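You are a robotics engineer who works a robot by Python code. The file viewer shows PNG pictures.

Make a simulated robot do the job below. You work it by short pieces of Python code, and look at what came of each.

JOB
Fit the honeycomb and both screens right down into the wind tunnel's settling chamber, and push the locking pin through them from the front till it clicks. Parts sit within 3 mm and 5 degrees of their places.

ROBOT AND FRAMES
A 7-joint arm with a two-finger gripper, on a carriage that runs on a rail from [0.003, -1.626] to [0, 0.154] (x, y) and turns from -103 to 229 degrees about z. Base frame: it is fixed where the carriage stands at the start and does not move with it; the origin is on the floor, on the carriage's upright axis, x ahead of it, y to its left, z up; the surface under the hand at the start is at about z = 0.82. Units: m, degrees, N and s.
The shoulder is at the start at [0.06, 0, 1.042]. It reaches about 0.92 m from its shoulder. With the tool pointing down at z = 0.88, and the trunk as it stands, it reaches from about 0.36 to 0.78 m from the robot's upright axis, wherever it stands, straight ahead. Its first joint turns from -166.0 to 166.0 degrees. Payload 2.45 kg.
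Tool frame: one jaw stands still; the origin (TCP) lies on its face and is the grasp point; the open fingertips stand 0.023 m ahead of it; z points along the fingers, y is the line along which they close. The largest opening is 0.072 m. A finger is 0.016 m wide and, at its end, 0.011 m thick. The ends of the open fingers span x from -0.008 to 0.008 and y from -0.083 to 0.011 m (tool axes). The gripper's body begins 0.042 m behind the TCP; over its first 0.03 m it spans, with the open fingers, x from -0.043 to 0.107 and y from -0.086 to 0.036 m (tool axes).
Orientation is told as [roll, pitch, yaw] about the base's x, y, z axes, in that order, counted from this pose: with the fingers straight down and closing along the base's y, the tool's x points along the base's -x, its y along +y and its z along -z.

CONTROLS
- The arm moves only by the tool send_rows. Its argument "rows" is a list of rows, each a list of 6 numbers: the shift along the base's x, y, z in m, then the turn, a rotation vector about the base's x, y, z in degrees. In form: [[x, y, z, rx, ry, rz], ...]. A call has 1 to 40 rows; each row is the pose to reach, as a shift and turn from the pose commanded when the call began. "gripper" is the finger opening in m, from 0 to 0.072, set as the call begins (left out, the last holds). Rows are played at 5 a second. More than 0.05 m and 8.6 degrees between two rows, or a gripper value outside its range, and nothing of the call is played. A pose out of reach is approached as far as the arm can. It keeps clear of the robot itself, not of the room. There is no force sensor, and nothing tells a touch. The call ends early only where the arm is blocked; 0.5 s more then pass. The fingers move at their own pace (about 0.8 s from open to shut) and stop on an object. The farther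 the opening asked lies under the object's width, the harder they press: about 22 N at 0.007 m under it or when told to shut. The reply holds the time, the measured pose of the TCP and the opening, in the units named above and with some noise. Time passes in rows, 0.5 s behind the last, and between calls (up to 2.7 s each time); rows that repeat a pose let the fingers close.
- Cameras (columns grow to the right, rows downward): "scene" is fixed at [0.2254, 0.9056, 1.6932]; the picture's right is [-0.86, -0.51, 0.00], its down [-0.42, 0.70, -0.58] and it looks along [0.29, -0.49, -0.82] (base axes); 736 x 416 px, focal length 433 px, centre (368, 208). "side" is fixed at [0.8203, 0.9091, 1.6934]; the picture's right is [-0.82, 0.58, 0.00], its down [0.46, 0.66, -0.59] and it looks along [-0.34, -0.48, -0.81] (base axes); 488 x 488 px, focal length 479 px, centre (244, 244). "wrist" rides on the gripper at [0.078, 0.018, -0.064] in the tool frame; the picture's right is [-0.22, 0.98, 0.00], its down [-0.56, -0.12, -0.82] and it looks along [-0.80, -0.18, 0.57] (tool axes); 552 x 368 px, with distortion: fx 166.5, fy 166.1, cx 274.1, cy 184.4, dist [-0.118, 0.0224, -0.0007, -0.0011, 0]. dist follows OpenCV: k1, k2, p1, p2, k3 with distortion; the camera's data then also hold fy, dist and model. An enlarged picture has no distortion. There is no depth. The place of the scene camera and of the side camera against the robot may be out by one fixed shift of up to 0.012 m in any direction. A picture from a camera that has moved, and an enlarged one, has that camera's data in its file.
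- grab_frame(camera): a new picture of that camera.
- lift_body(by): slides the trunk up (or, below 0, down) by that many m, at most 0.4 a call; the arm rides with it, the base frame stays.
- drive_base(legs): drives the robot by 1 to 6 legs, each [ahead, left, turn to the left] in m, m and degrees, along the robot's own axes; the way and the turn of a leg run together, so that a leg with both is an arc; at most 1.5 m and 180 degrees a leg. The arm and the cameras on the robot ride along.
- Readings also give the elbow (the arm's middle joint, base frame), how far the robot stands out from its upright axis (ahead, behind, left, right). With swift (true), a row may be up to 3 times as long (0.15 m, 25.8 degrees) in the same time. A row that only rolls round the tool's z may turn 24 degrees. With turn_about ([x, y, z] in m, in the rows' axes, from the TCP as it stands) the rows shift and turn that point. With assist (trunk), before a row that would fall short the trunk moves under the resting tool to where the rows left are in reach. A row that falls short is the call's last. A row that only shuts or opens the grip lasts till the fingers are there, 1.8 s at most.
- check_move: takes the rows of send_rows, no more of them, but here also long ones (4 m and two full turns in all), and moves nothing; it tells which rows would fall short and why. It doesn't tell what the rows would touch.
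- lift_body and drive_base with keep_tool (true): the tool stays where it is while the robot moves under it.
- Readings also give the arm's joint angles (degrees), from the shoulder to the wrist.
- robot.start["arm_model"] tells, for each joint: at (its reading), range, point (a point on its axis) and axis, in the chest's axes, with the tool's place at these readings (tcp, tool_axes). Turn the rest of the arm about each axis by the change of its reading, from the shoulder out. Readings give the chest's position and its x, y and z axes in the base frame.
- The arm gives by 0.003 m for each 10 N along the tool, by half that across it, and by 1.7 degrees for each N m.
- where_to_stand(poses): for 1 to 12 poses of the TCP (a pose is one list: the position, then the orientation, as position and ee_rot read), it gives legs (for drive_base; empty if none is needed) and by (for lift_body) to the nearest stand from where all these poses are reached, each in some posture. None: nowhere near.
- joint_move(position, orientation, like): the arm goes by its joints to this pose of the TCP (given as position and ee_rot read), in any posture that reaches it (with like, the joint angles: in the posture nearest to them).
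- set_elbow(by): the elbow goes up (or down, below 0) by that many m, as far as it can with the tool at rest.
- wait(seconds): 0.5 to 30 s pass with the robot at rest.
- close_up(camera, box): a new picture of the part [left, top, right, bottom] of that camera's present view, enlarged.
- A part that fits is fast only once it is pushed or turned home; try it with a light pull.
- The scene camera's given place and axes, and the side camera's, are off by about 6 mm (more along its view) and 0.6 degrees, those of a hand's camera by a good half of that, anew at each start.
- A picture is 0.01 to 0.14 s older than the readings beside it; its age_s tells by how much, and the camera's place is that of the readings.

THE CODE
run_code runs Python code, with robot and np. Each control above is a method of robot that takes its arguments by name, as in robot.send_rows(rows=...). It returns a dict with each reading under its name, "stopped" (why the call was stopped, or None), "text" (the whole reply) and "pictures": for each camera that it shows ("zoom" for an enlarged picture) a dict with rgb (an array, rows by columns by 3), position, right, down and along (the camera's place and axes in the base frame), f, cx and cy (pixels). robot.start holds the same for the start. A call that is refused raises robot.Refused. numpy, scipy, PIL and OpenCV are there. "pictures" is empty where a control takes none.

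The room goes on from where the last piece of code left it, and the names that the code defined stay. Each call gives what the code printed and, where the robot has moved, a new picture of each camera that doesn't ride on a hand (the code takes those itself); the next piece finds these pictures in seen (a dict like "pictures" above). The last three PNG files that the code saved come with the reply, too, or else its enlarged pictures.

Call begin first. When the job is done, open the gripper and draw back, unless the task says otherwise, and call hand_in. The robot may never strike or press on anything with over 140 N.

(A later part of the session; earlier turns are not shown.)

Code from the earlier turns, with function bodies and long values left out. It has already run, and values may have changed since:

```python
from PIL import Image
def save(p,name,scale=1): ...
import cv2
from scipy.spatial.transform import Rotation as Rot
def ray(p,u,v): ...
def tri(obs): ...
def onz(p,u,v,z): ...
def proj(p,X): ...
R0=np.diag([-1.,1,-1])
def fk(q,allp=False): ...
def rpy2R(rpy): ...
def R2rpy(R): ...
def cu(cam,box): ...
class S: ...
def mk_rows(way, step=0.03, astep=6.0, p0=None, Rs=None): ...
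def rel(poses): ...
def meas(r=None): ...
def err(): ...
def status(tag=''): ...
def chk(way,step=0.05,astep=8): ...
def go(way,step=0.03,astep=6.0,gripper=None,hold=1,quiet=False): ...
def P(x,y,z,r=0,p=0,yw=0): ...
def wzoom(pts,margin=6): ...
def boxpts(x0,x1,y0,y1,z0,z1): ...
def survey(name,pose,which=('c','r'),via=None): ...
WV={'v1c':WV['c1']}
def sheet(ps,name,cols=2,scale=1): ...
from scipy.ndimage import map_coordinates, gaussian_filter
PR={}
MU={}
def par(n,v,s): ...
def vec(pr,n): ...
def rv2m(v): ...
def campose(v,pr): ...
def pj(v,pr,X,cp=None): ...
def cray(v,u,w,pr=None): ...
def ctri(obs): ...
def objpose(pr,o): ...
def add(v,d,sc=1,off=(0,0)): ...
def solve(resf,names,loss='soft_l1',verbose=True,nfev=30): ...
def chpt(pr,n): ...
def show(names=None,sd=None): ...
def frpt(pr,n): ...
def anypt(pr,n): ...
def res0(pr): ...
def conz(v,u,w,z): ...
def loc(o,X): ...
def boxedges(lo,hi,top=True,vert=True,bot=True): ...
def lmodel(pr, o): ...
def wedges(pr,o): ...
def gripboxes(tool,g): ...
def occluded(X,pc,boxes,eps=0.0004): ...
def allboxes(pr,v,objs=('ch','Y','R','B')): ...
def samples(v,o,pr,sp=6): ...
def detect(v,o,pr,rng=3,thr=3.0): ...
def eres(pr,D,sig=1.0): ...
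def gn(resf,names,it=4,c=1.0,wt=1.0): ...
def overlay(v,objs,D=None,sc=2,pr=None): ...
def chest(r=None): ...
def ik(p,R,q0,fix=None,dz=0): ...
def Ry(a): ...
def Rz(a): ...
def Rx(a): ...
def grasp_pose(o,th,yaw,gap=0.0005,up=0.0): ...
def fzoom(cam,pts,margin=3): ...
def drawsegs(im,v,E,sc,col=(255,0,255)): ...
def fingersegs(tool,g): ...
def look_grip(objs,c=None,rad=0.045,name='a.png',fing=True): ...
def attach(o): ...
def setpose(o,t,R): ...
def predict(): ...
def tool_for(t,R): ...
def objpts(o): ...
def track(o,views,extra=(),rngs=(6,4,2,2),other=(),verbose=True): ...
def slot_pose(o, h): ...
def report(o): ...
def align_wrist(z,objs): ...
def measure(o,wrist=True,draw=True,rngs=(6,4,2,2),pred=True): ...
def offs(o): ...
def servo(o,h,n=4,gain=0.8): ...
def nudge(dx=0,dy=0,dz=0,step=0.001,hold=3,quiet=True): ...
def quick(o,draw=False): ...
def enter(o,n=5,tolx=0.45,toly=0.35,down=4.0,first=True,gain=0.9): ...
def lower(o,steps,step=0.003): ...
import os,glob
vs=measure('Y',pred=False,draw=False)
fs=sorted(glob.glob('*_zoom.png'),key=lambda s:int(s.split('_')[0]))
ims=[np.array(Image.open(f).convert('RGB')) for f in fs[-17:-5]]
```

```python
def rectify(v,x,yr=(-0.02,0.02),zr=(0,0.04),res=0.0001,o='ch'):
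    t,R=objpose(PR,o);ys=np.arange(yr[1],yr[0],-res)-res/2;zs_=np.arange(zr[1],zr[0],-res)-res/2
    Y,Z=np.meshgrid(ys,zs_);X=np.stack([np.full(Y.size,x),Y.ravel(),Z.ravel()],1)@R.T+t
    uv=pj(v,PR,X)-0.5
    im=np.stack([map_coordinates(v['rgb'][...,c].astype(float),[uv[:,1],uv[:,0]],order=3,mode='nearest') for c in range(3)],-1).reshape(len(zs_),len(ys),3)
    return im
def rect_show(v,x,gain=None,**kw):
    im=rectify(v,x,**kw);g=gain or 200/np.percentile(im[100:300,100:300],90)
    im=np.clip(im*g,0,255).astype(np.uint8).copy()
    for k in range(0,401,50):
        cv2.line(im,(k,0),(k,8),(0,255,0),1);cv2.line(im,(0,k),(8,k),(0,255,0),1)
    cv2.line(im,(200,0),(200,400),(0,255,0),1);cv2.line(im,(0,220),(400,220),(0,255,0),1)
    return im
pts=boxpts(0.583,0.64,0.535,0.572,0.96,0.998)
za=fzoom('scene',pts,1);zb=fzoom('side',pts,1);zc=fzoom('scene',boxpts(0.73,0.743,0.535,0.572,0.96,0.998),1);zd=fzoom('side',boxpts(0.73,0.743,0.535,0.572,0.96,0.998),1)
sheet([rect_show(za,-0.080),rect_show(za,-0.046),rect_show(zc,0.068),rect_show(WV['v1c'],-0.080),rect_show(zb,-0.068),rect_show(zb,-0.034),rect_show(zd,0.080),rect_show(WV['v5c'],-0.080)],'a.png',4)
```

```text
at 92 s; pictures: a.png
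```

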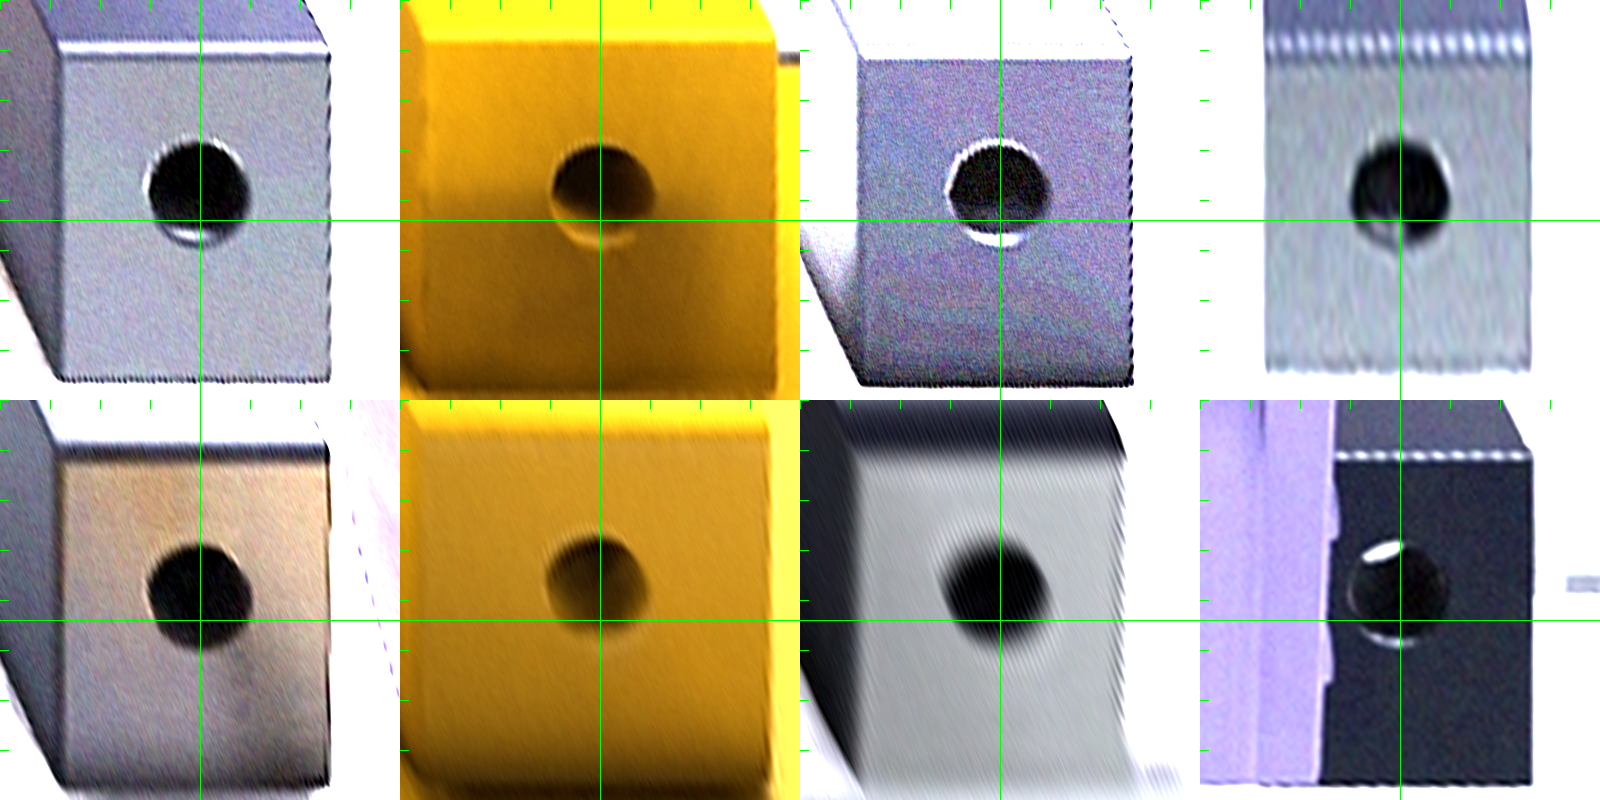

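```python
setpose('Y',*slot_pose('Y',-PR['YH']))
go([(S.p+[0,0,0.04],S.R)],gripper=0.055,step=0.02)
for th in (20,25):
  for z in (0,0.18):
    p,R=grasp_pose('B',-th,180,0.001,z)
    for q3 in (0,30):
        q,e=ik(p,R,[0,50,q3,50,-25,90,-170],(2,q3));print(th,z,q.round(0),round(e,2))
print(chk([(np.array([0.56,0.40,1.11]),S.R),grasp_pose('B',-22,180,0.005,0.08),grasp_pose('B',-22,180,0.005,0.0),grasp_pose('B',-22,180,0.005,0.18)]))
```

```text
pos [0.6199, 0.5386, 1.1045] rot [0.0, 20.1, 180.0] grip 0.0546 err mm [-1.5  0.8 -0.7] deg [ 0.15 -0.27 -0.01] q [4.4, 44.1, 22.4, 68.0, -51.8, 67.9, -145.3] stopped None
20 0 [  19.   29.   -0.  121.  -19.   12. -159.] 0.0
20 0 [  43.   32.   30.  121.  -70.   24. -119.] 0.0
20 0.18 [  19.   13.   -0.  108.  -17.   46. -180.] 0.0
20 0.18 [  44.   14.   30.  108.  -30.   48. -169.] 0.0
25 0 [  19.   29.   -0.  124.  -57.    5. -117.] 0.0
25 0 [ 43.  32.  30. 124. -91.  22. -97.] 0.0
25 0.18 [  19.   11.   -0.  111.  -17.   38. -176.] 0.0
25 0.18 [  45.   13.   30.  111.  -30.   40. -165.] 0.0
every row is in reach
at 93 s; pictures: scene, side
```

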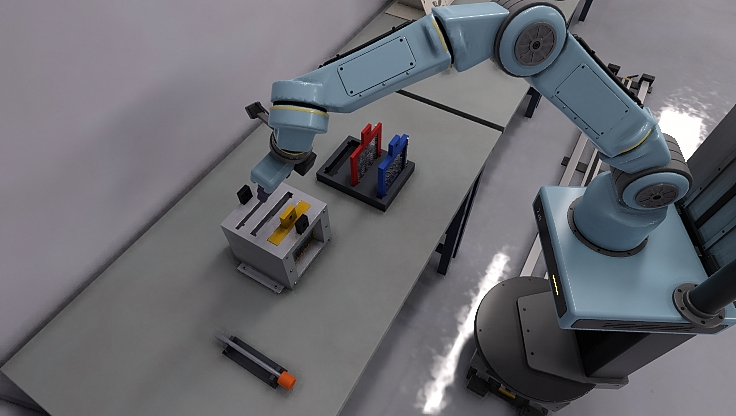

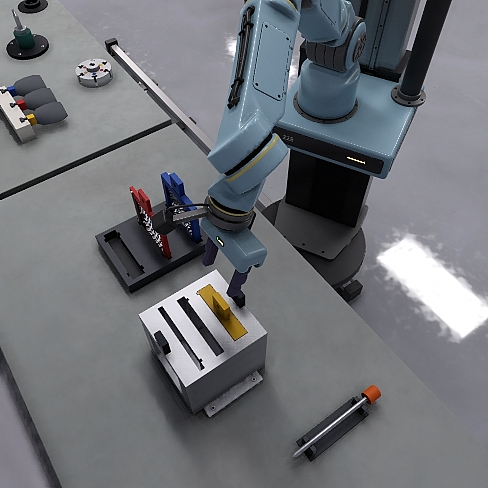

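```python
way=[(np.array([0.56,0.44,1.14]),Rz(100)@Ry(5)@R0),(np.array([0.55,0.33,1.12]),Ry(-10)@R0),grasp_pose('B',-18,0,0.005,0.07)]
go(way,step=0.03,astep=7,hold=1)
r=robot.lift_body(by=0.018);S.last=r;S.p=S.p+[0,0,0.018];status()
go([grasp_pose('B',-18,0,0.005,0.025)],step=0.015,hold=2)
print(S.last['text'])
zs=look_grip('BR')
```

```text
pos [0.5357, 0.2861, 1.0519] rot [0.0, -18.0, 0.1] grip 0.0546 err mm [-0.2 -0.6 -1.4] deg [ 0.   -0.   -0.06] q [5.9, 23.3, -10.5, 115.0, -6.7, 28.4, 5.6] stopped None
 pos [0.5353, 0.2869, 1.0695] rot [0.0, -17.9, 0.1] grip 0.0546 err mm [-0.6  0.2 -1.8] deg [-0.    0.1  -0.06] q [5.6, 23.3, -10.9, 114.9, -6.4, 28.6, 5.2] stopped None
 pos [0.5344, 0.2858, 1.0076] rot [0.1, -17.9, 0.1] grip 0.0546 err mm [-1.5 -0.9 -0.7] deg [ 0.09  0.1  -0.03] q [6.9, 29.8, -9.4, 118.2, -2.3, 17.3, 7.5] stopped None
t: 102.1
position: [0.5344, 0.2858, 1.0076]
ee_rot: [0.1, -17.9, 0.1]
grip_width: 0.0546
joint angles: [6.9, 29.8, -9.4, 118.2, -2.3, 17.3, 7.5]
elbow: [0.2742, 0.2586, 1.4334]
joints allow a turn about the tool's z of: [240.0, -230.0]
trunk travel left (down, up): [-0.583, 0.007]
robot x, y, heading: [-0.0009, 0.1492, 28.4]
stands out: [0.565, 1.045, 0.252, 1.81]
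chest position: [0.0004, 0.1509, 1.099]
chest axes: [[0.8809, 0.4734, 0.0], [-0.4734, 0.8809, 0.0], [0.0, 0.0, 1.0]]
at 102 s; pictures: scene, side, a.png, b.png, c.png
```

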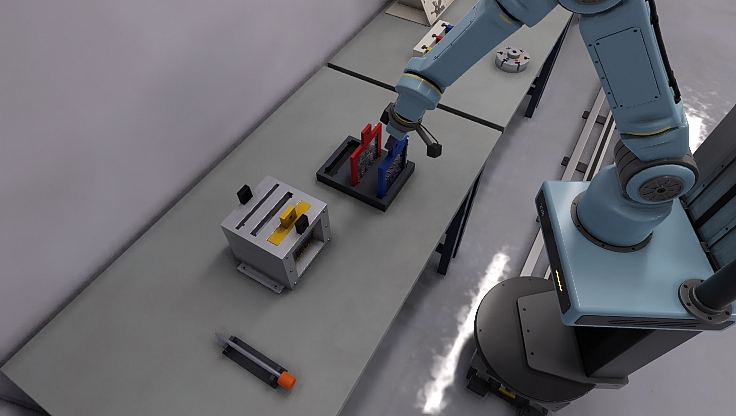

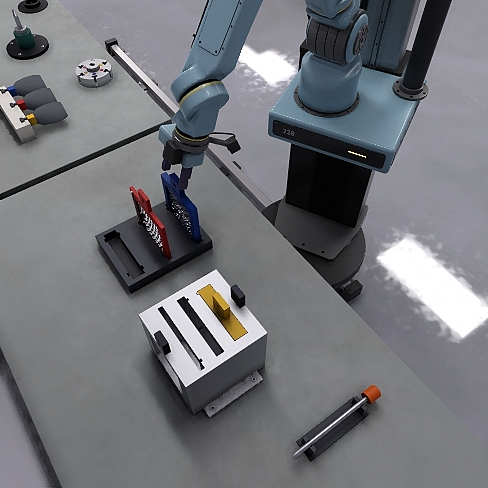

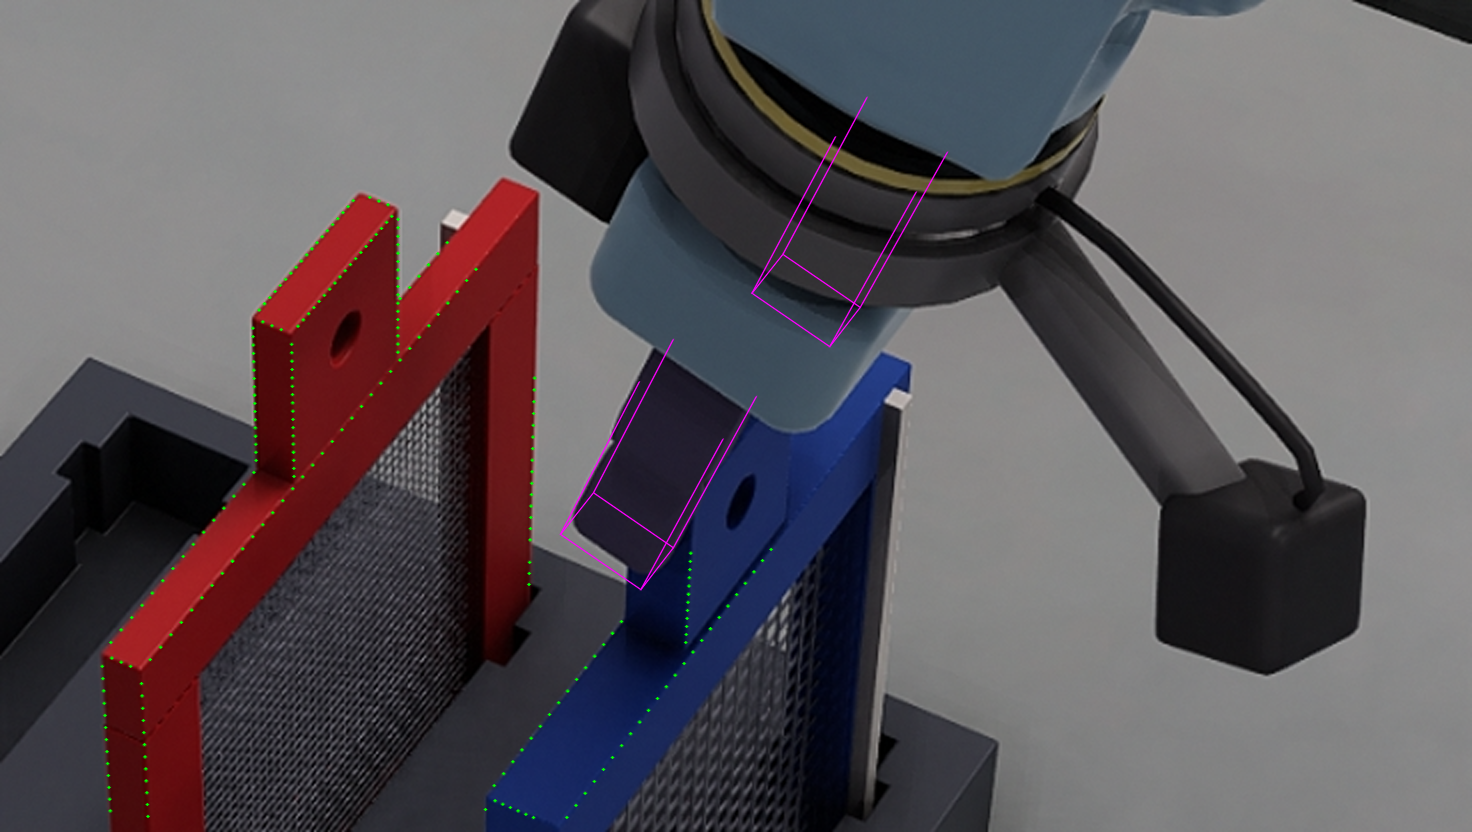

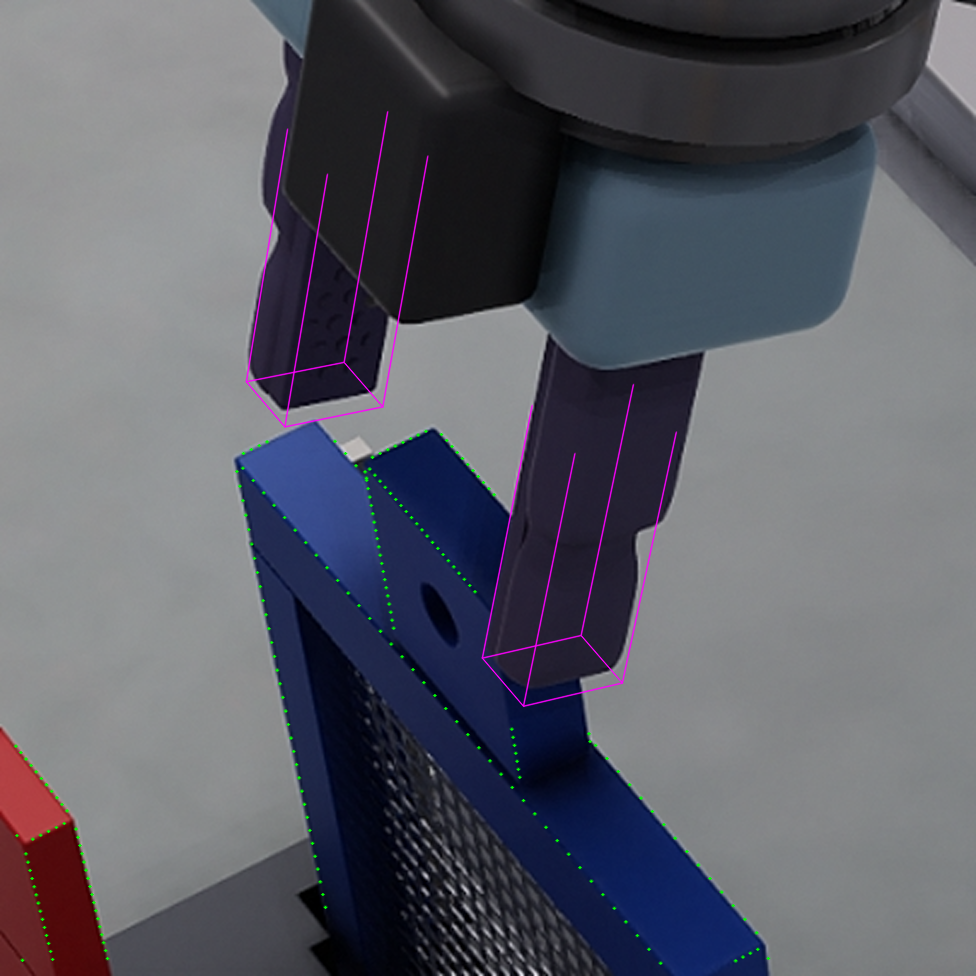

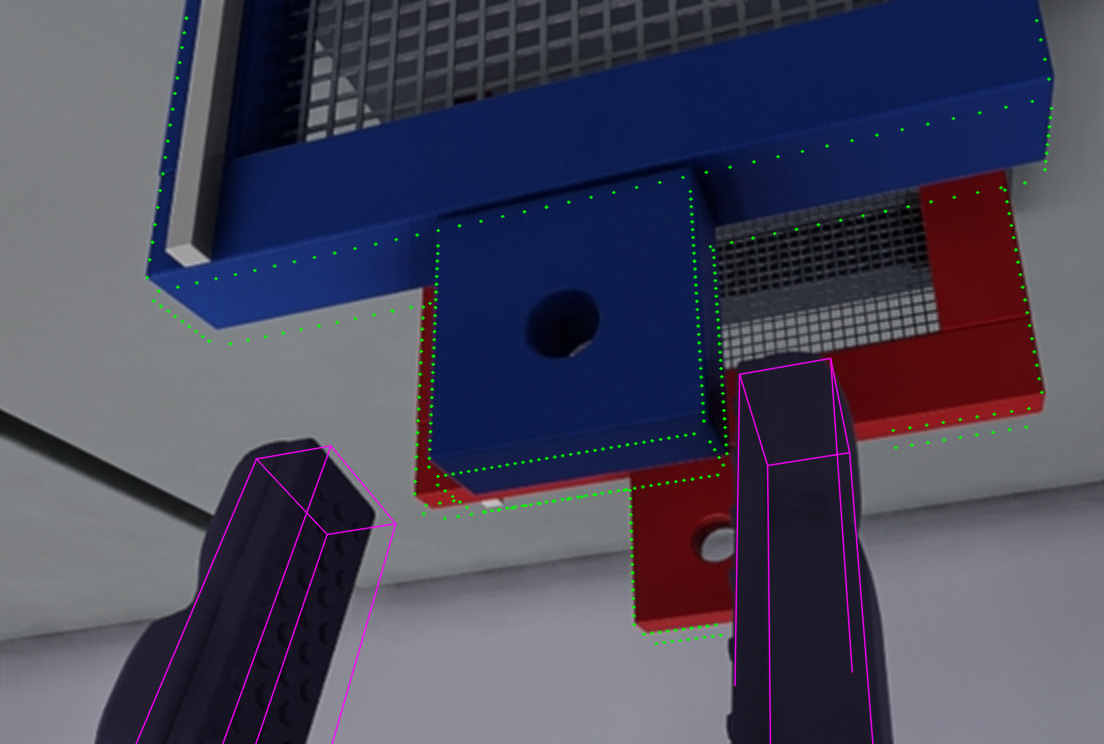

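```python
def sh(pose,d): return (pose[0]+np.array(d)/1000,pose[1])
go([sh(grasp_pose('B',-18,0,0.004,0.0),[0.6,0,-1])],step=0.008,hold=1)
go([sh(grasp_pose('B',-18,0,0.0013,0.0),[0.6,0,-1])],step=0.002,hold=2)
go([(S.p,S.R)],gripper=0.0,hold=6)
zs=look_grip('BR')
```

```text
pos [0.536, 0.2848, 0.9824] rot [0.1, -17.9, 0.1] grip 0.0546 err mm [-0.5 -0.9  0.1] deg [ 0.09  0.1  -0.03] q [7.7, 32.8, -8.6, 118.7, -0.9, 13.2, 8.3] stopped None
 pos [0.5363, 0.2814, 0.9828] rot [0.1, -17.9, 0.1] grip 0.0546 err mm [-0.2 -1.6  0.5] deg [ 0.09  0.1  -0.03] q [8.3, 32.7, -8.3, 118.9, -1.0, 12.9, 8.0] stopped None
 pos [0.5363, 0.2813, 0.9828] rot [0.0, -17.9, 0.1] grip 0.0357 err mm [-0.2 -1.7  0.5] deg [-0.    0.1  -0.06] q [8.3, 32.7, -8.4, 118.9, -1.0, 12.9, 8.0] stopped None
at 106 s; pictures: scene, side, a.png, b.png, c.png
```

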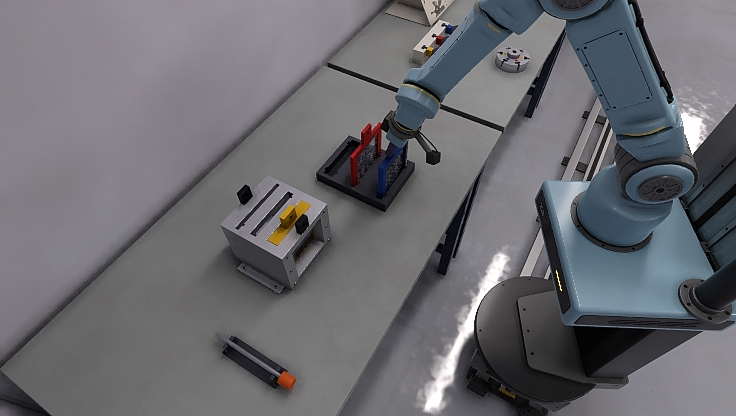

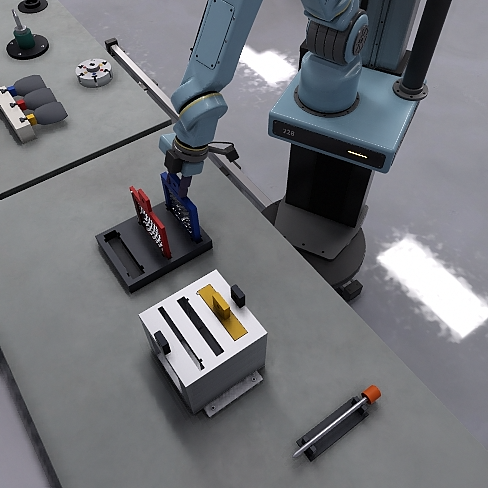

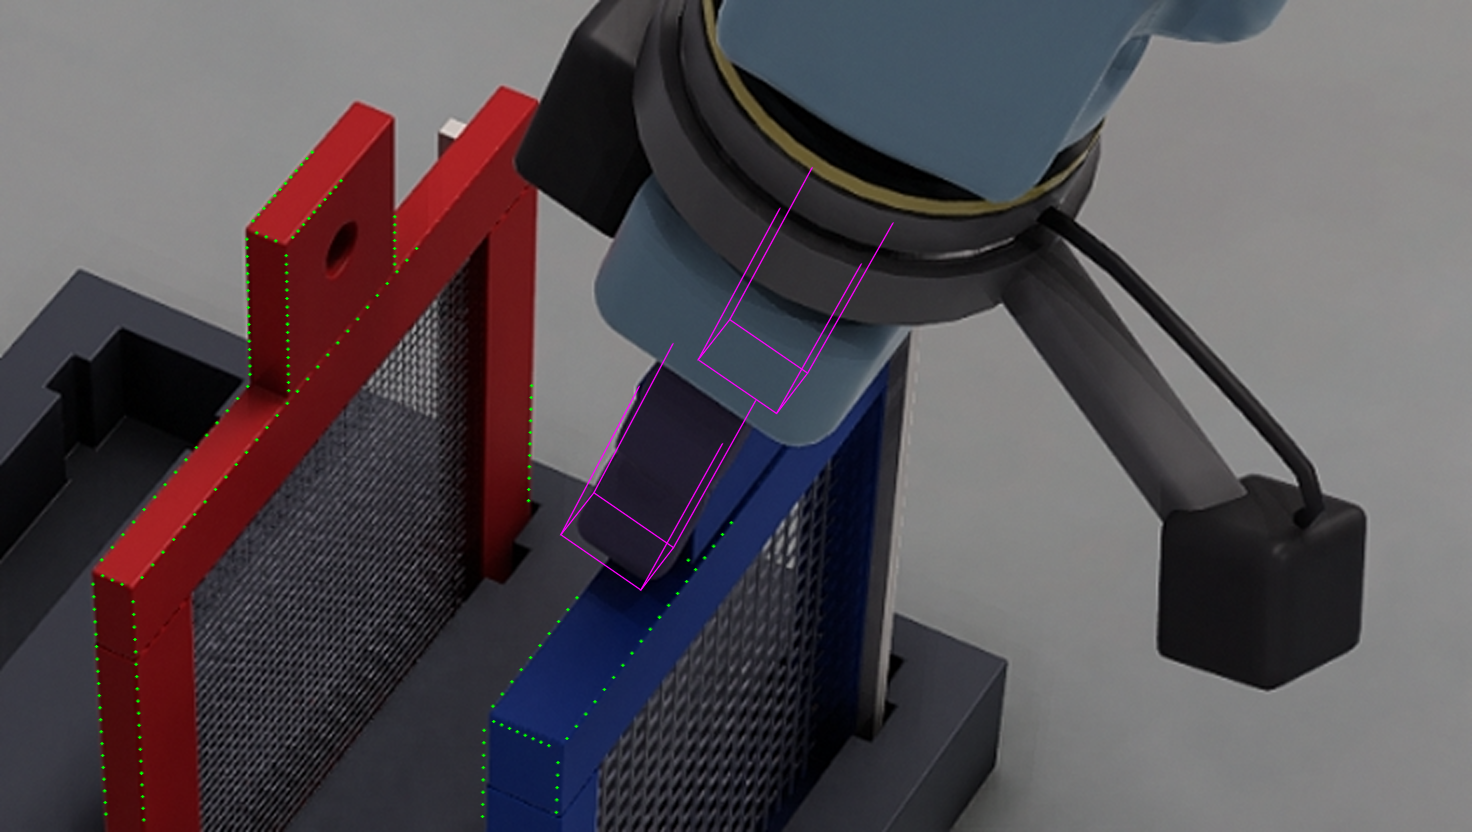

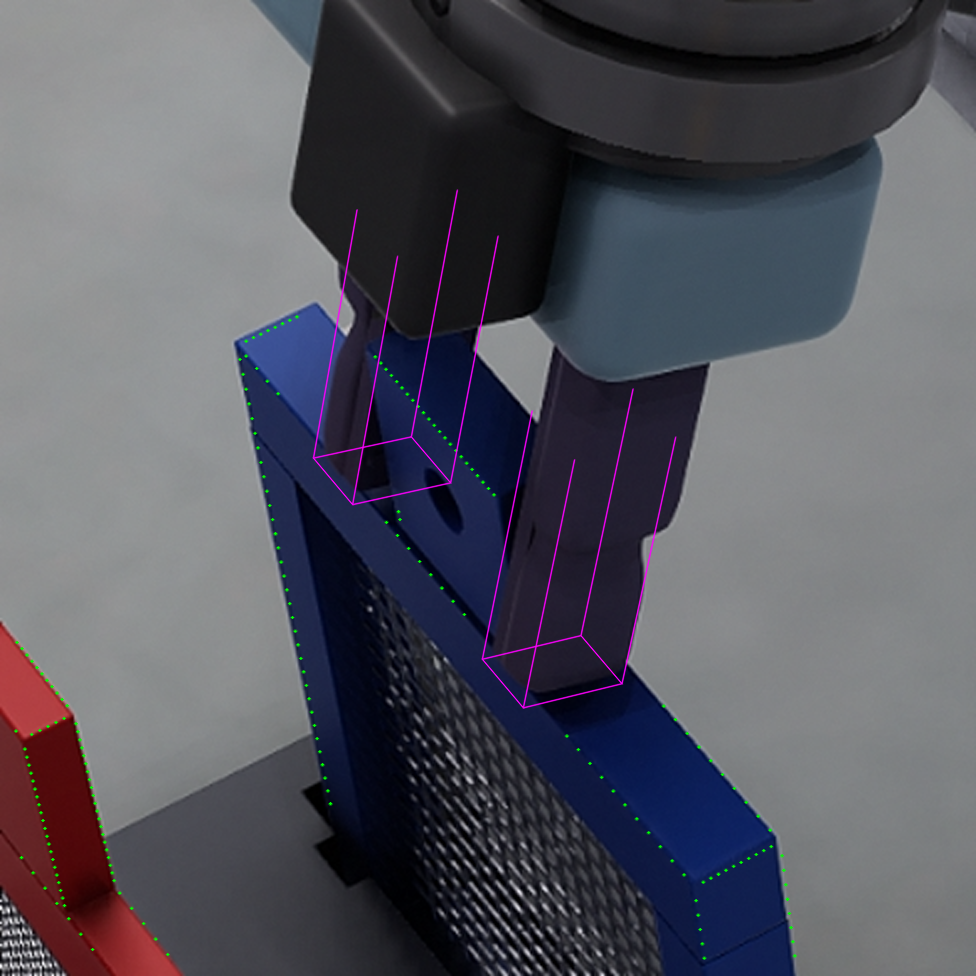

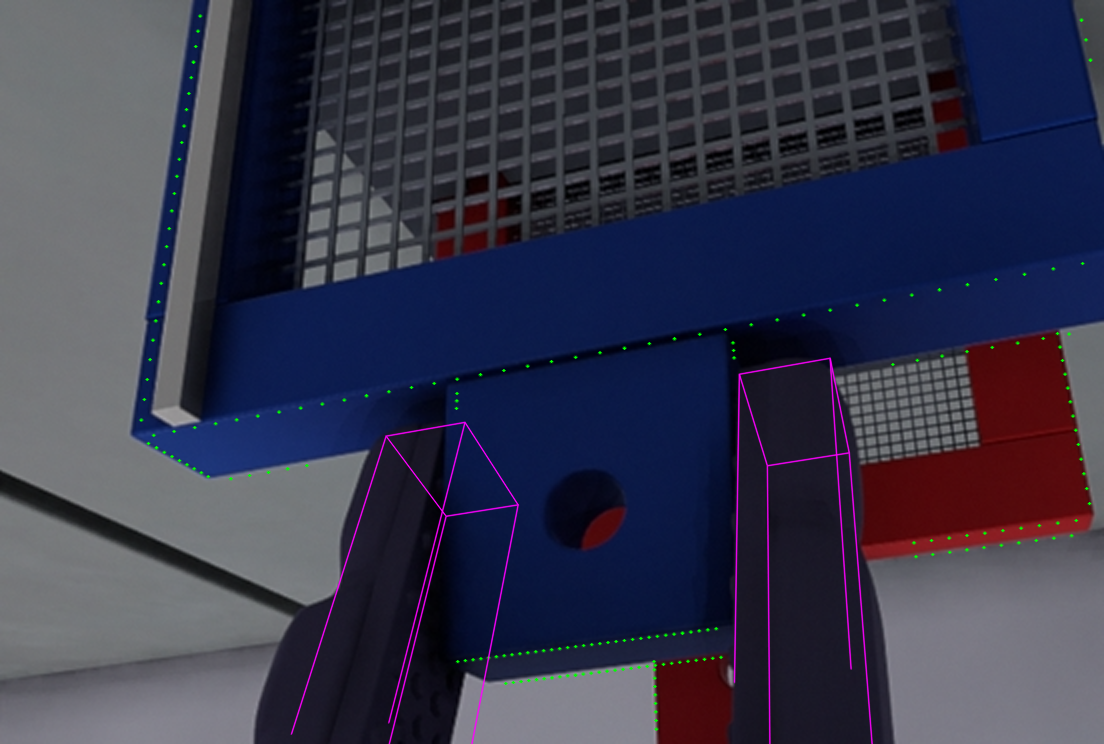

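```python
attach('B')
go([(S.p+[0,-0.0005,0.01],S.R)],step=0.003,hold=0)
go([(S.p+[0,0,0.05],S.R)],step=0.01,hold=0)
go([(S.p+[0,0.05,0.13],S.R)],step=0.02,hold=3)
predict()
zs=[fzoom('scene',objpts('B')),fzoom('side',objpts('B'))]
track('B',zs,['BH'],rngs=(8,5,3,2));show([n for n in PR if n[0]=='B'])
old=S.rel;attach('B');print((S.rel[0]-old[0])*1000,np.degrees(Rot.from_matrix(S.rel[1]@old[1].T).as_rotvec()))
save({'rgb':overlay(zs[0],'B')},'a.png');save({'rgb':overlay(zs[1],'B')},'b.png')
t,R=slot_pose('B',0.05)
wayB=[tool_for(t+[0,-0.12,0],R),tool_for(t+[0,-0.10,-0.02],R),tool_for(t+[0,0,-0.03],R)]
print(chk(wayB+[tool_for(*slot_pose('B',-0.125))]))
```

```text
pos [0.5353, 0.2813, 0.9919] rot [0.1, -17.9, 0.1] grip 0.0357 err mm [-1.2 -1.2 -0.4] deg [ 0.09  0.1  -0.03] q [8.1, 31.5, -8.6, 118.7, -1.5, 14.5, 7.6] stopped None
 pos [0.5357, 0.2819, 1.0428] rot [0.1, -17.9, 0.1] grip 0.0357 err mm [-0.8 -0.6  0.5] deg [ 0.09  0.1  -0.03] q [7.0, 26.1, -10.0, 116.6, -4.4, 23.3, 5.6] stopped None
 pos [0.5356, 0.3322, 1.1726] rot [0.1, -17.9, 0.1] grip 0.0357 err mm [-0.9 -0.3  0.3] deg [ 0.09  0.1  -0.03] q [-1.9, 17.3, -13.2, 103.6, -15.1, 49.4, 6.4] stopped None
track B 351 med 0.19 sd mm [np.float64(0.06), np.float64(0.14), np.float64(0.15)]
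B_t0 538.99; B_t1 312.96; B_t2 1143.92; B_r0 0.89; B_r1 0.36; B_r2 3.46; BT 6.90; BL 62.88; Btt 5.82; Btw 17.68; Bth 35.95; BH 124.82
[-0.0109 -0.2391  0.8523] [-0.058   0.0062 -0.0373]
every row is in reach
at 111 s; pictures: scene, side, a.png, b.png
```

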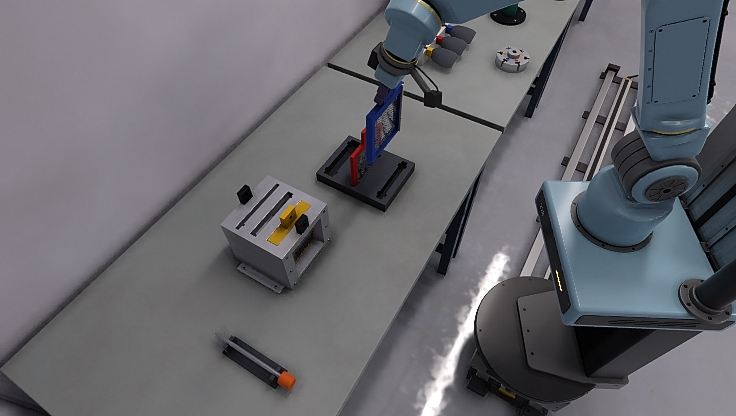

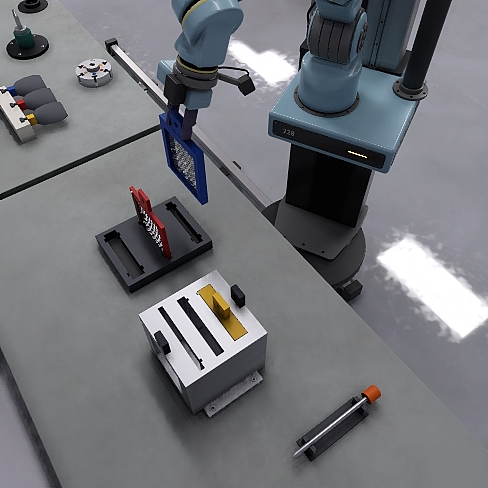

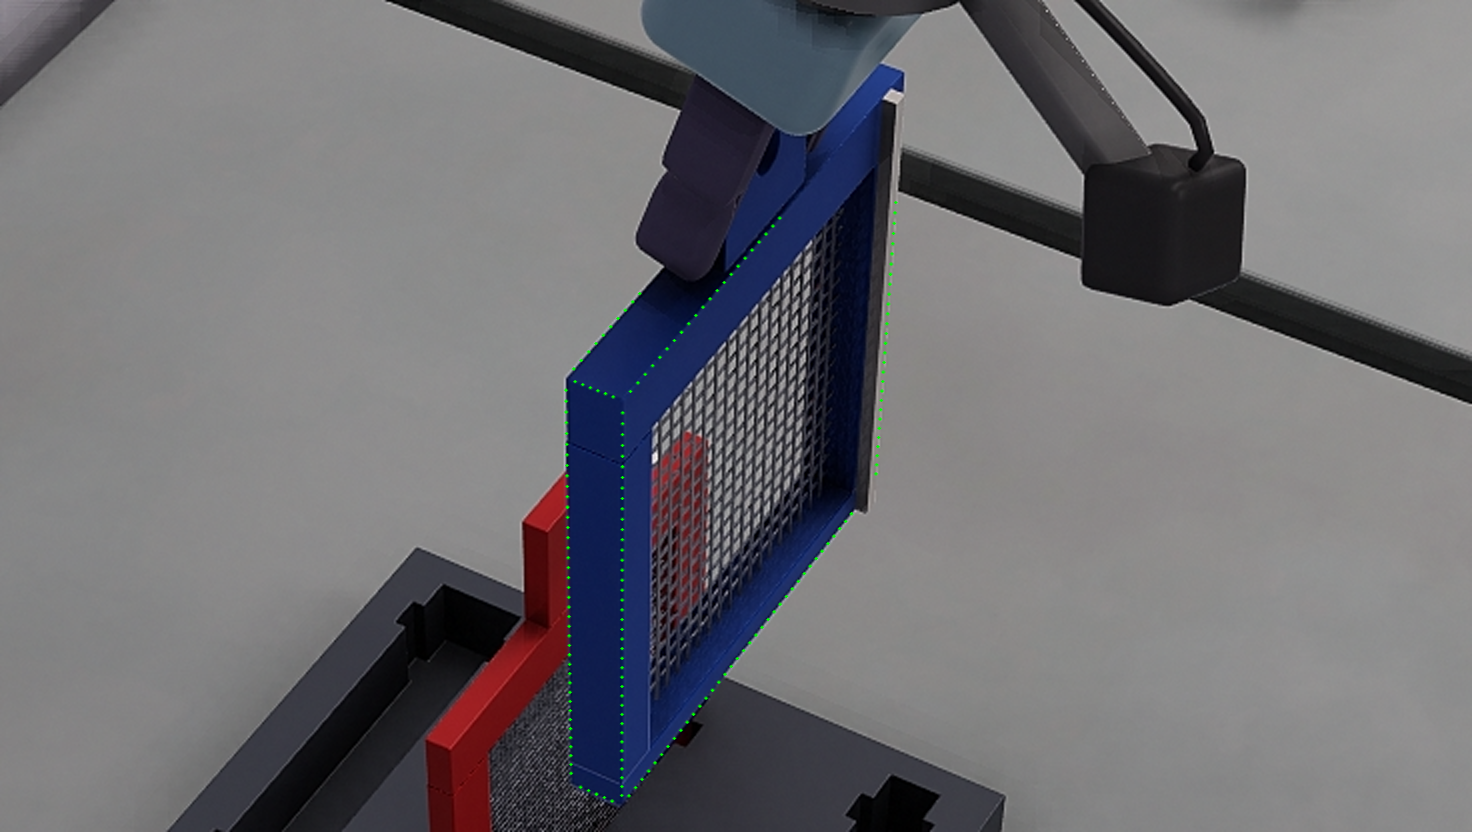

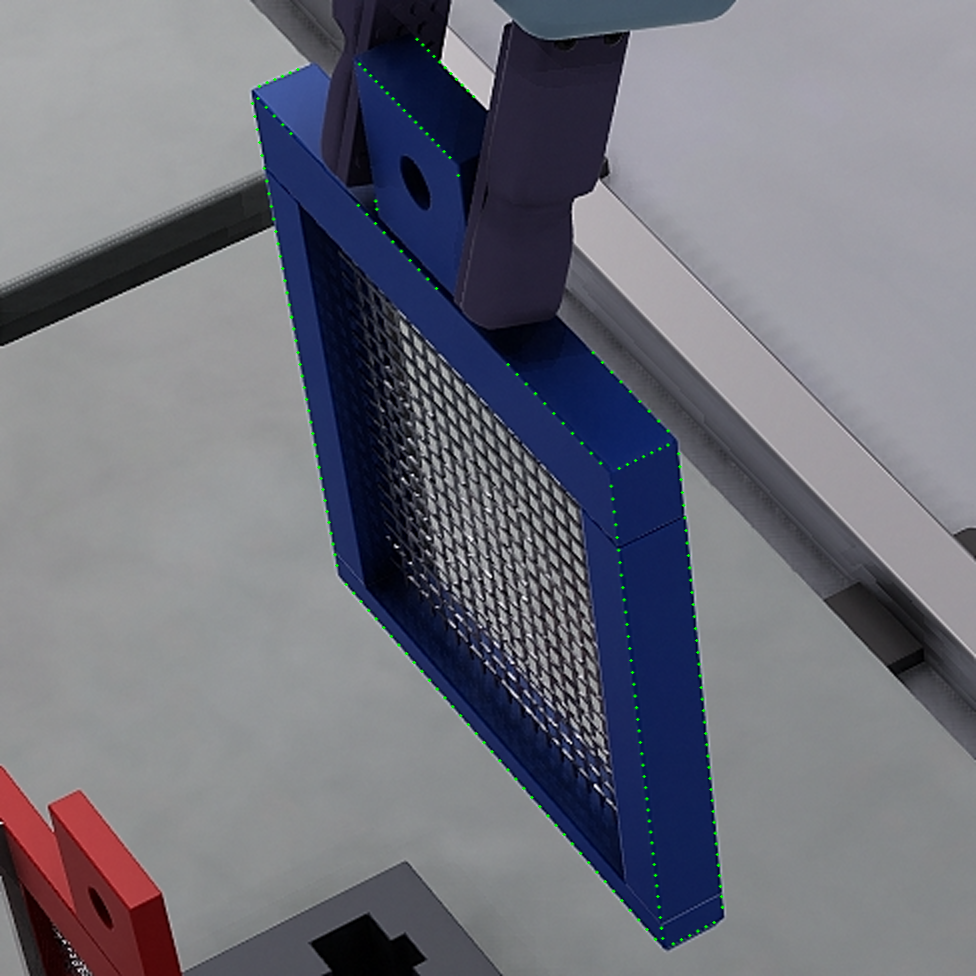

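```python
for o in 'YRB': PR[o+'H']=MU[o+'H']=0.125
go(wayB,step=0.02,hold=0)
go([tool_for(*slot_pose('B',0.006))],step=0.003,hold=2)
vs=measure('B',wrist=False,rngs=(8,5,3,2))
```

```text
pos [0.6644, 0.574, 1.1337] rot [0.1, -17.9, 0.1] grip 0.0357 err mm [-0.9  0.5 -0. ] deg [0.13 0.17 0.01] q [-11.3, 55.5, -13.4, 40.5, -22.2, 82.3, 9.3] stopped None
 pos [0.6655, 0.5739, 1.1196] rot [0.1, -17.9, 0.1] grip 0.0357 err mm [ 0.2  0.3 -0.3] deg [0.13 0.17 0.01] q [-11.5, 55.5, -13.1, 43.2, -21.3, 79.1, 10.8] stopped None
 bottom centre rel. slot mm [-0.52  0.24  5.67] top [-0.42  0.35  5.67] tilt deg [-0.05  0.04  0.06]
 vs predicted mm [-0.42  0.35 -0.33] deg [-0.05  0.04  0.06]
at 116 s; pictures: scene, side, a.png, b.png
```

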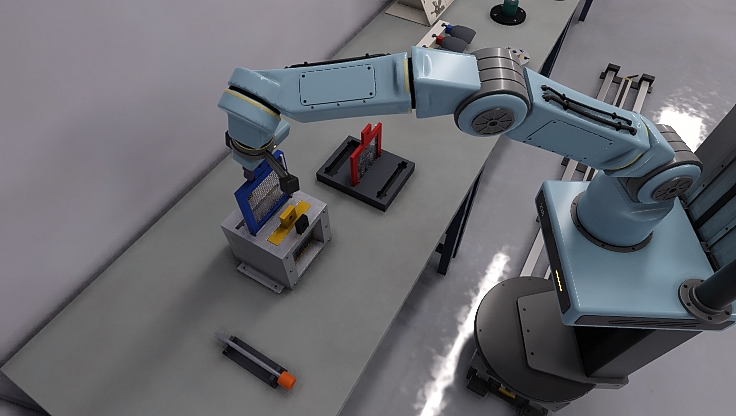

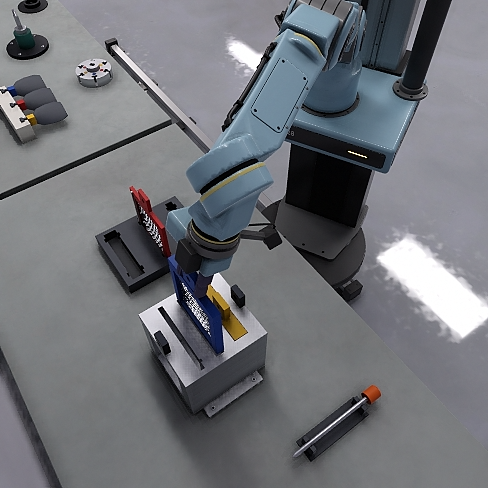

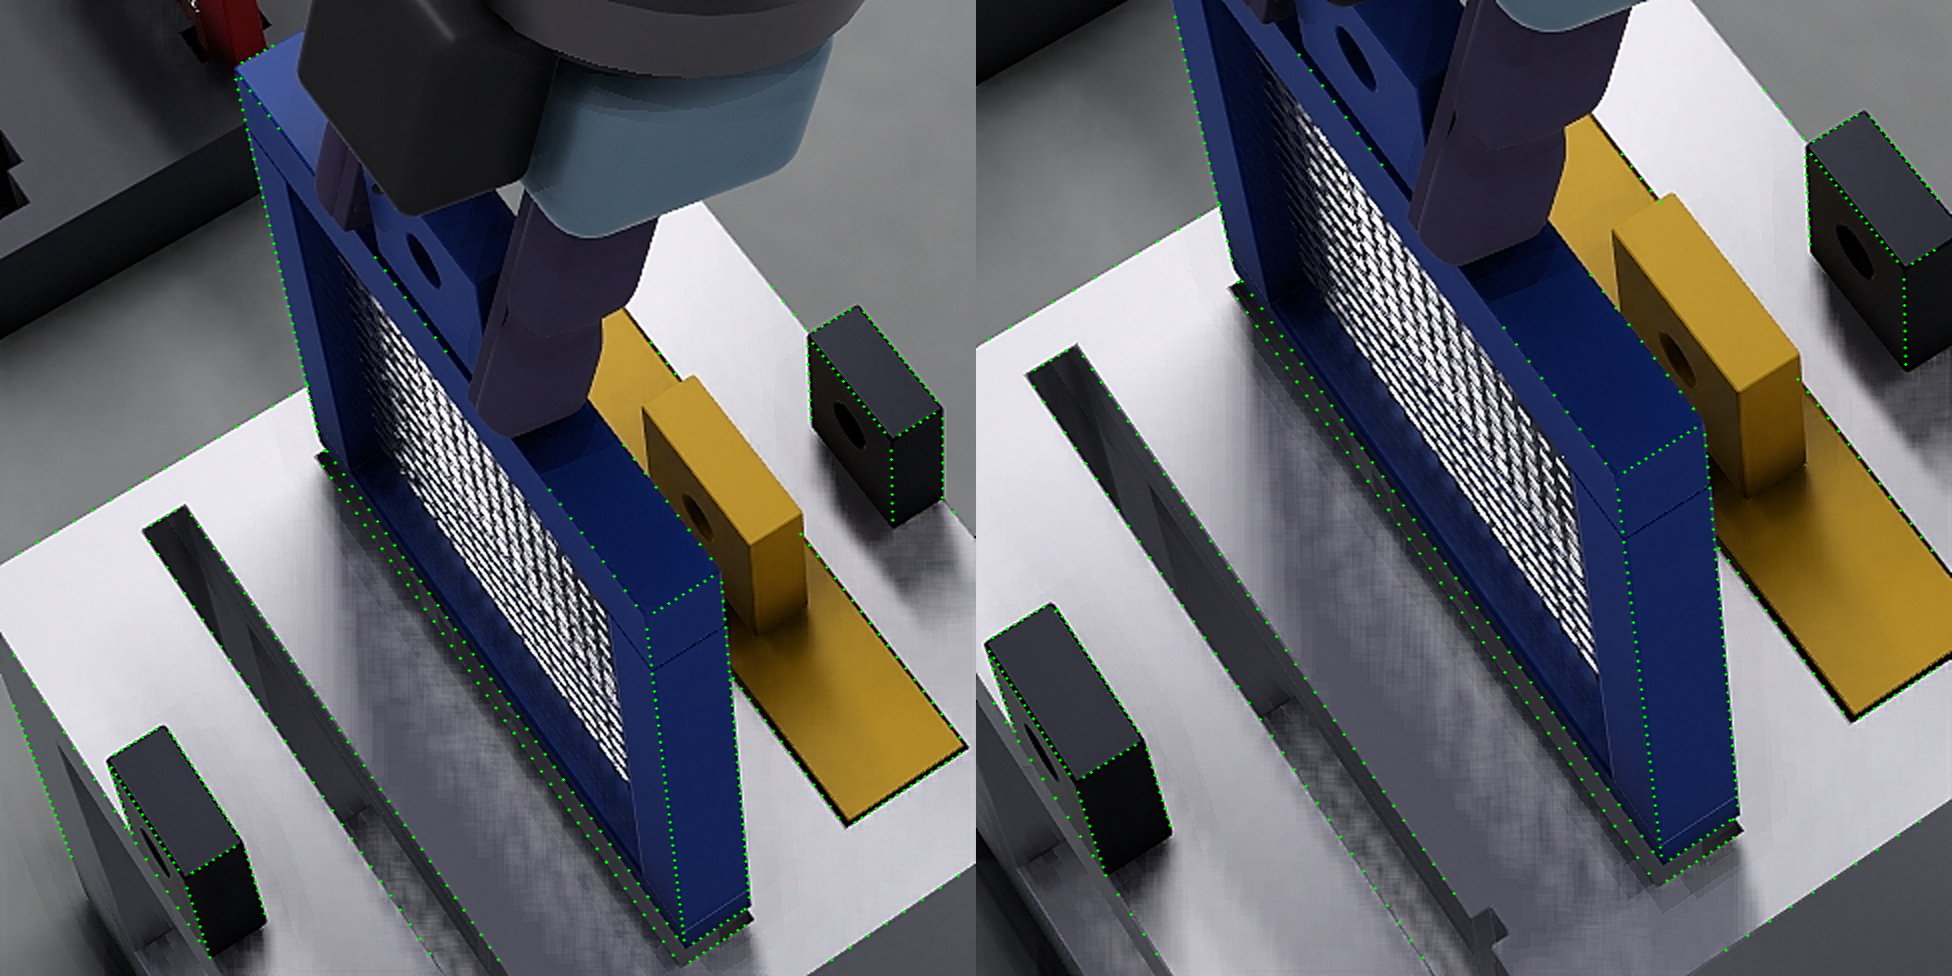

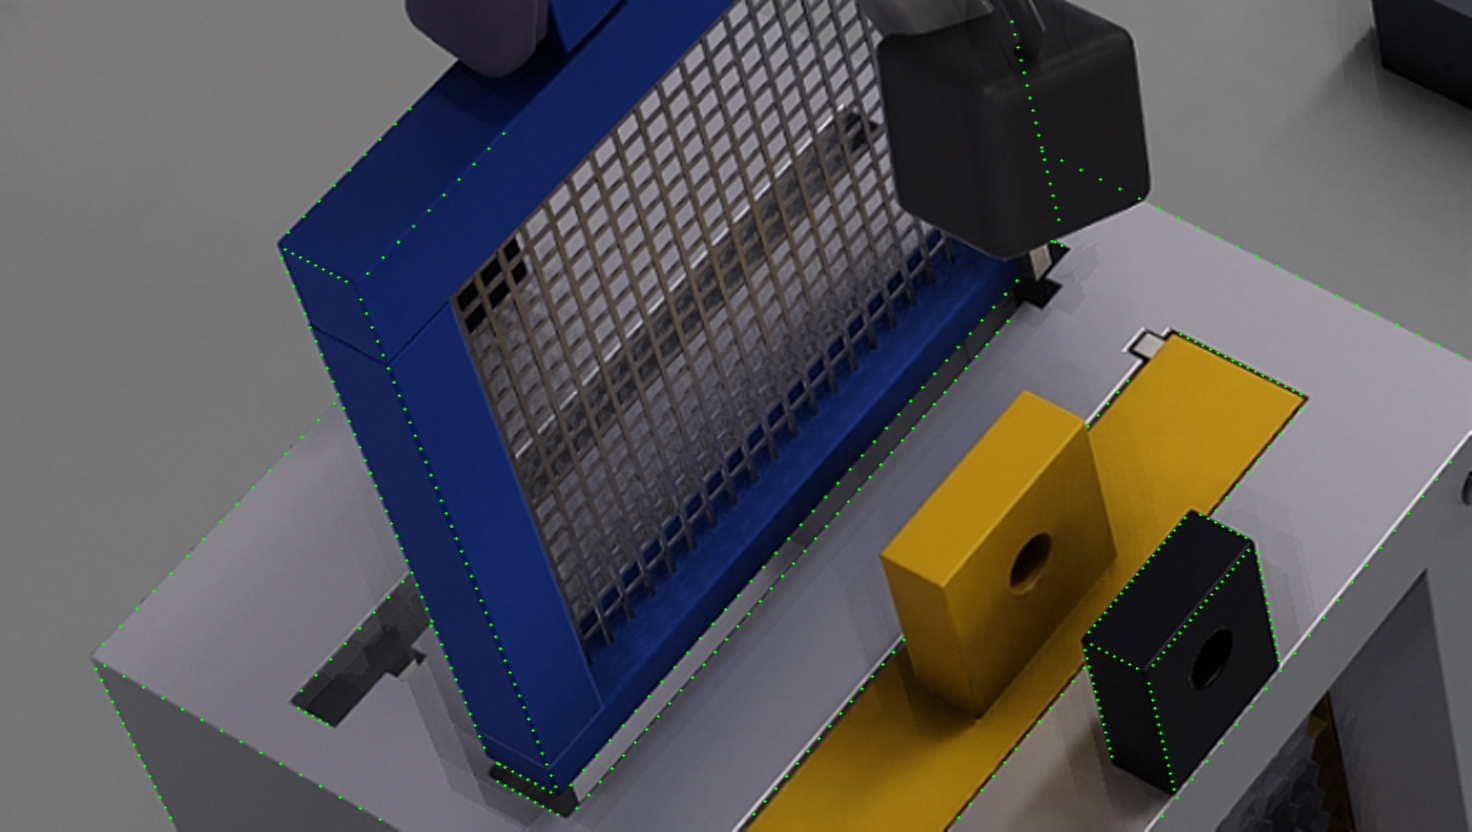

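```python
attach('B')
print(enter('B',first=False,tolx=0.35,toly=0.3))
```

```text
bottom centre rel. slot mm [ 0.6  -0.01  2.39] top [0.77 0.13 2.39] tilt deg [-0.06  0.08  0.06]
 vs predicted mm [ 0.74 -0.    0.59] deg [-0.01  0.03  0.05]
 bottom centre rel. slot mm [-0.03  0.04  1.42] top [0.17 0.17 1.42] tilt deg [-0.06  0.09  0.07]
 vs predicted mm [0.71 0.03 0.21] deg [-0.    0.05  0.1 ]
down
 pos [0.6653, 0.5731, 1.1103] rot [0.1, -17.9, 0.1] grip 0.0357 err mm [ 0.1 -0.2 -1.1] deg [0.13 0.17 0.1 ] q [-11.5, 55.6, -13.0, 44.3, -20.9, 77.5, 11.4] stopped None
 bottom centre rel. slot mm [-0.49 -0.38 -1.9 ] top [-0.02  0.21 -1.9 ] tilt deg [-0.27  0.22  0.1 ]
 vs predicted mm [0.52 0.07 0.91] deg [-0.22  0.17  0.13]
True
at 124 s; pictures: scene, side, a.png
```

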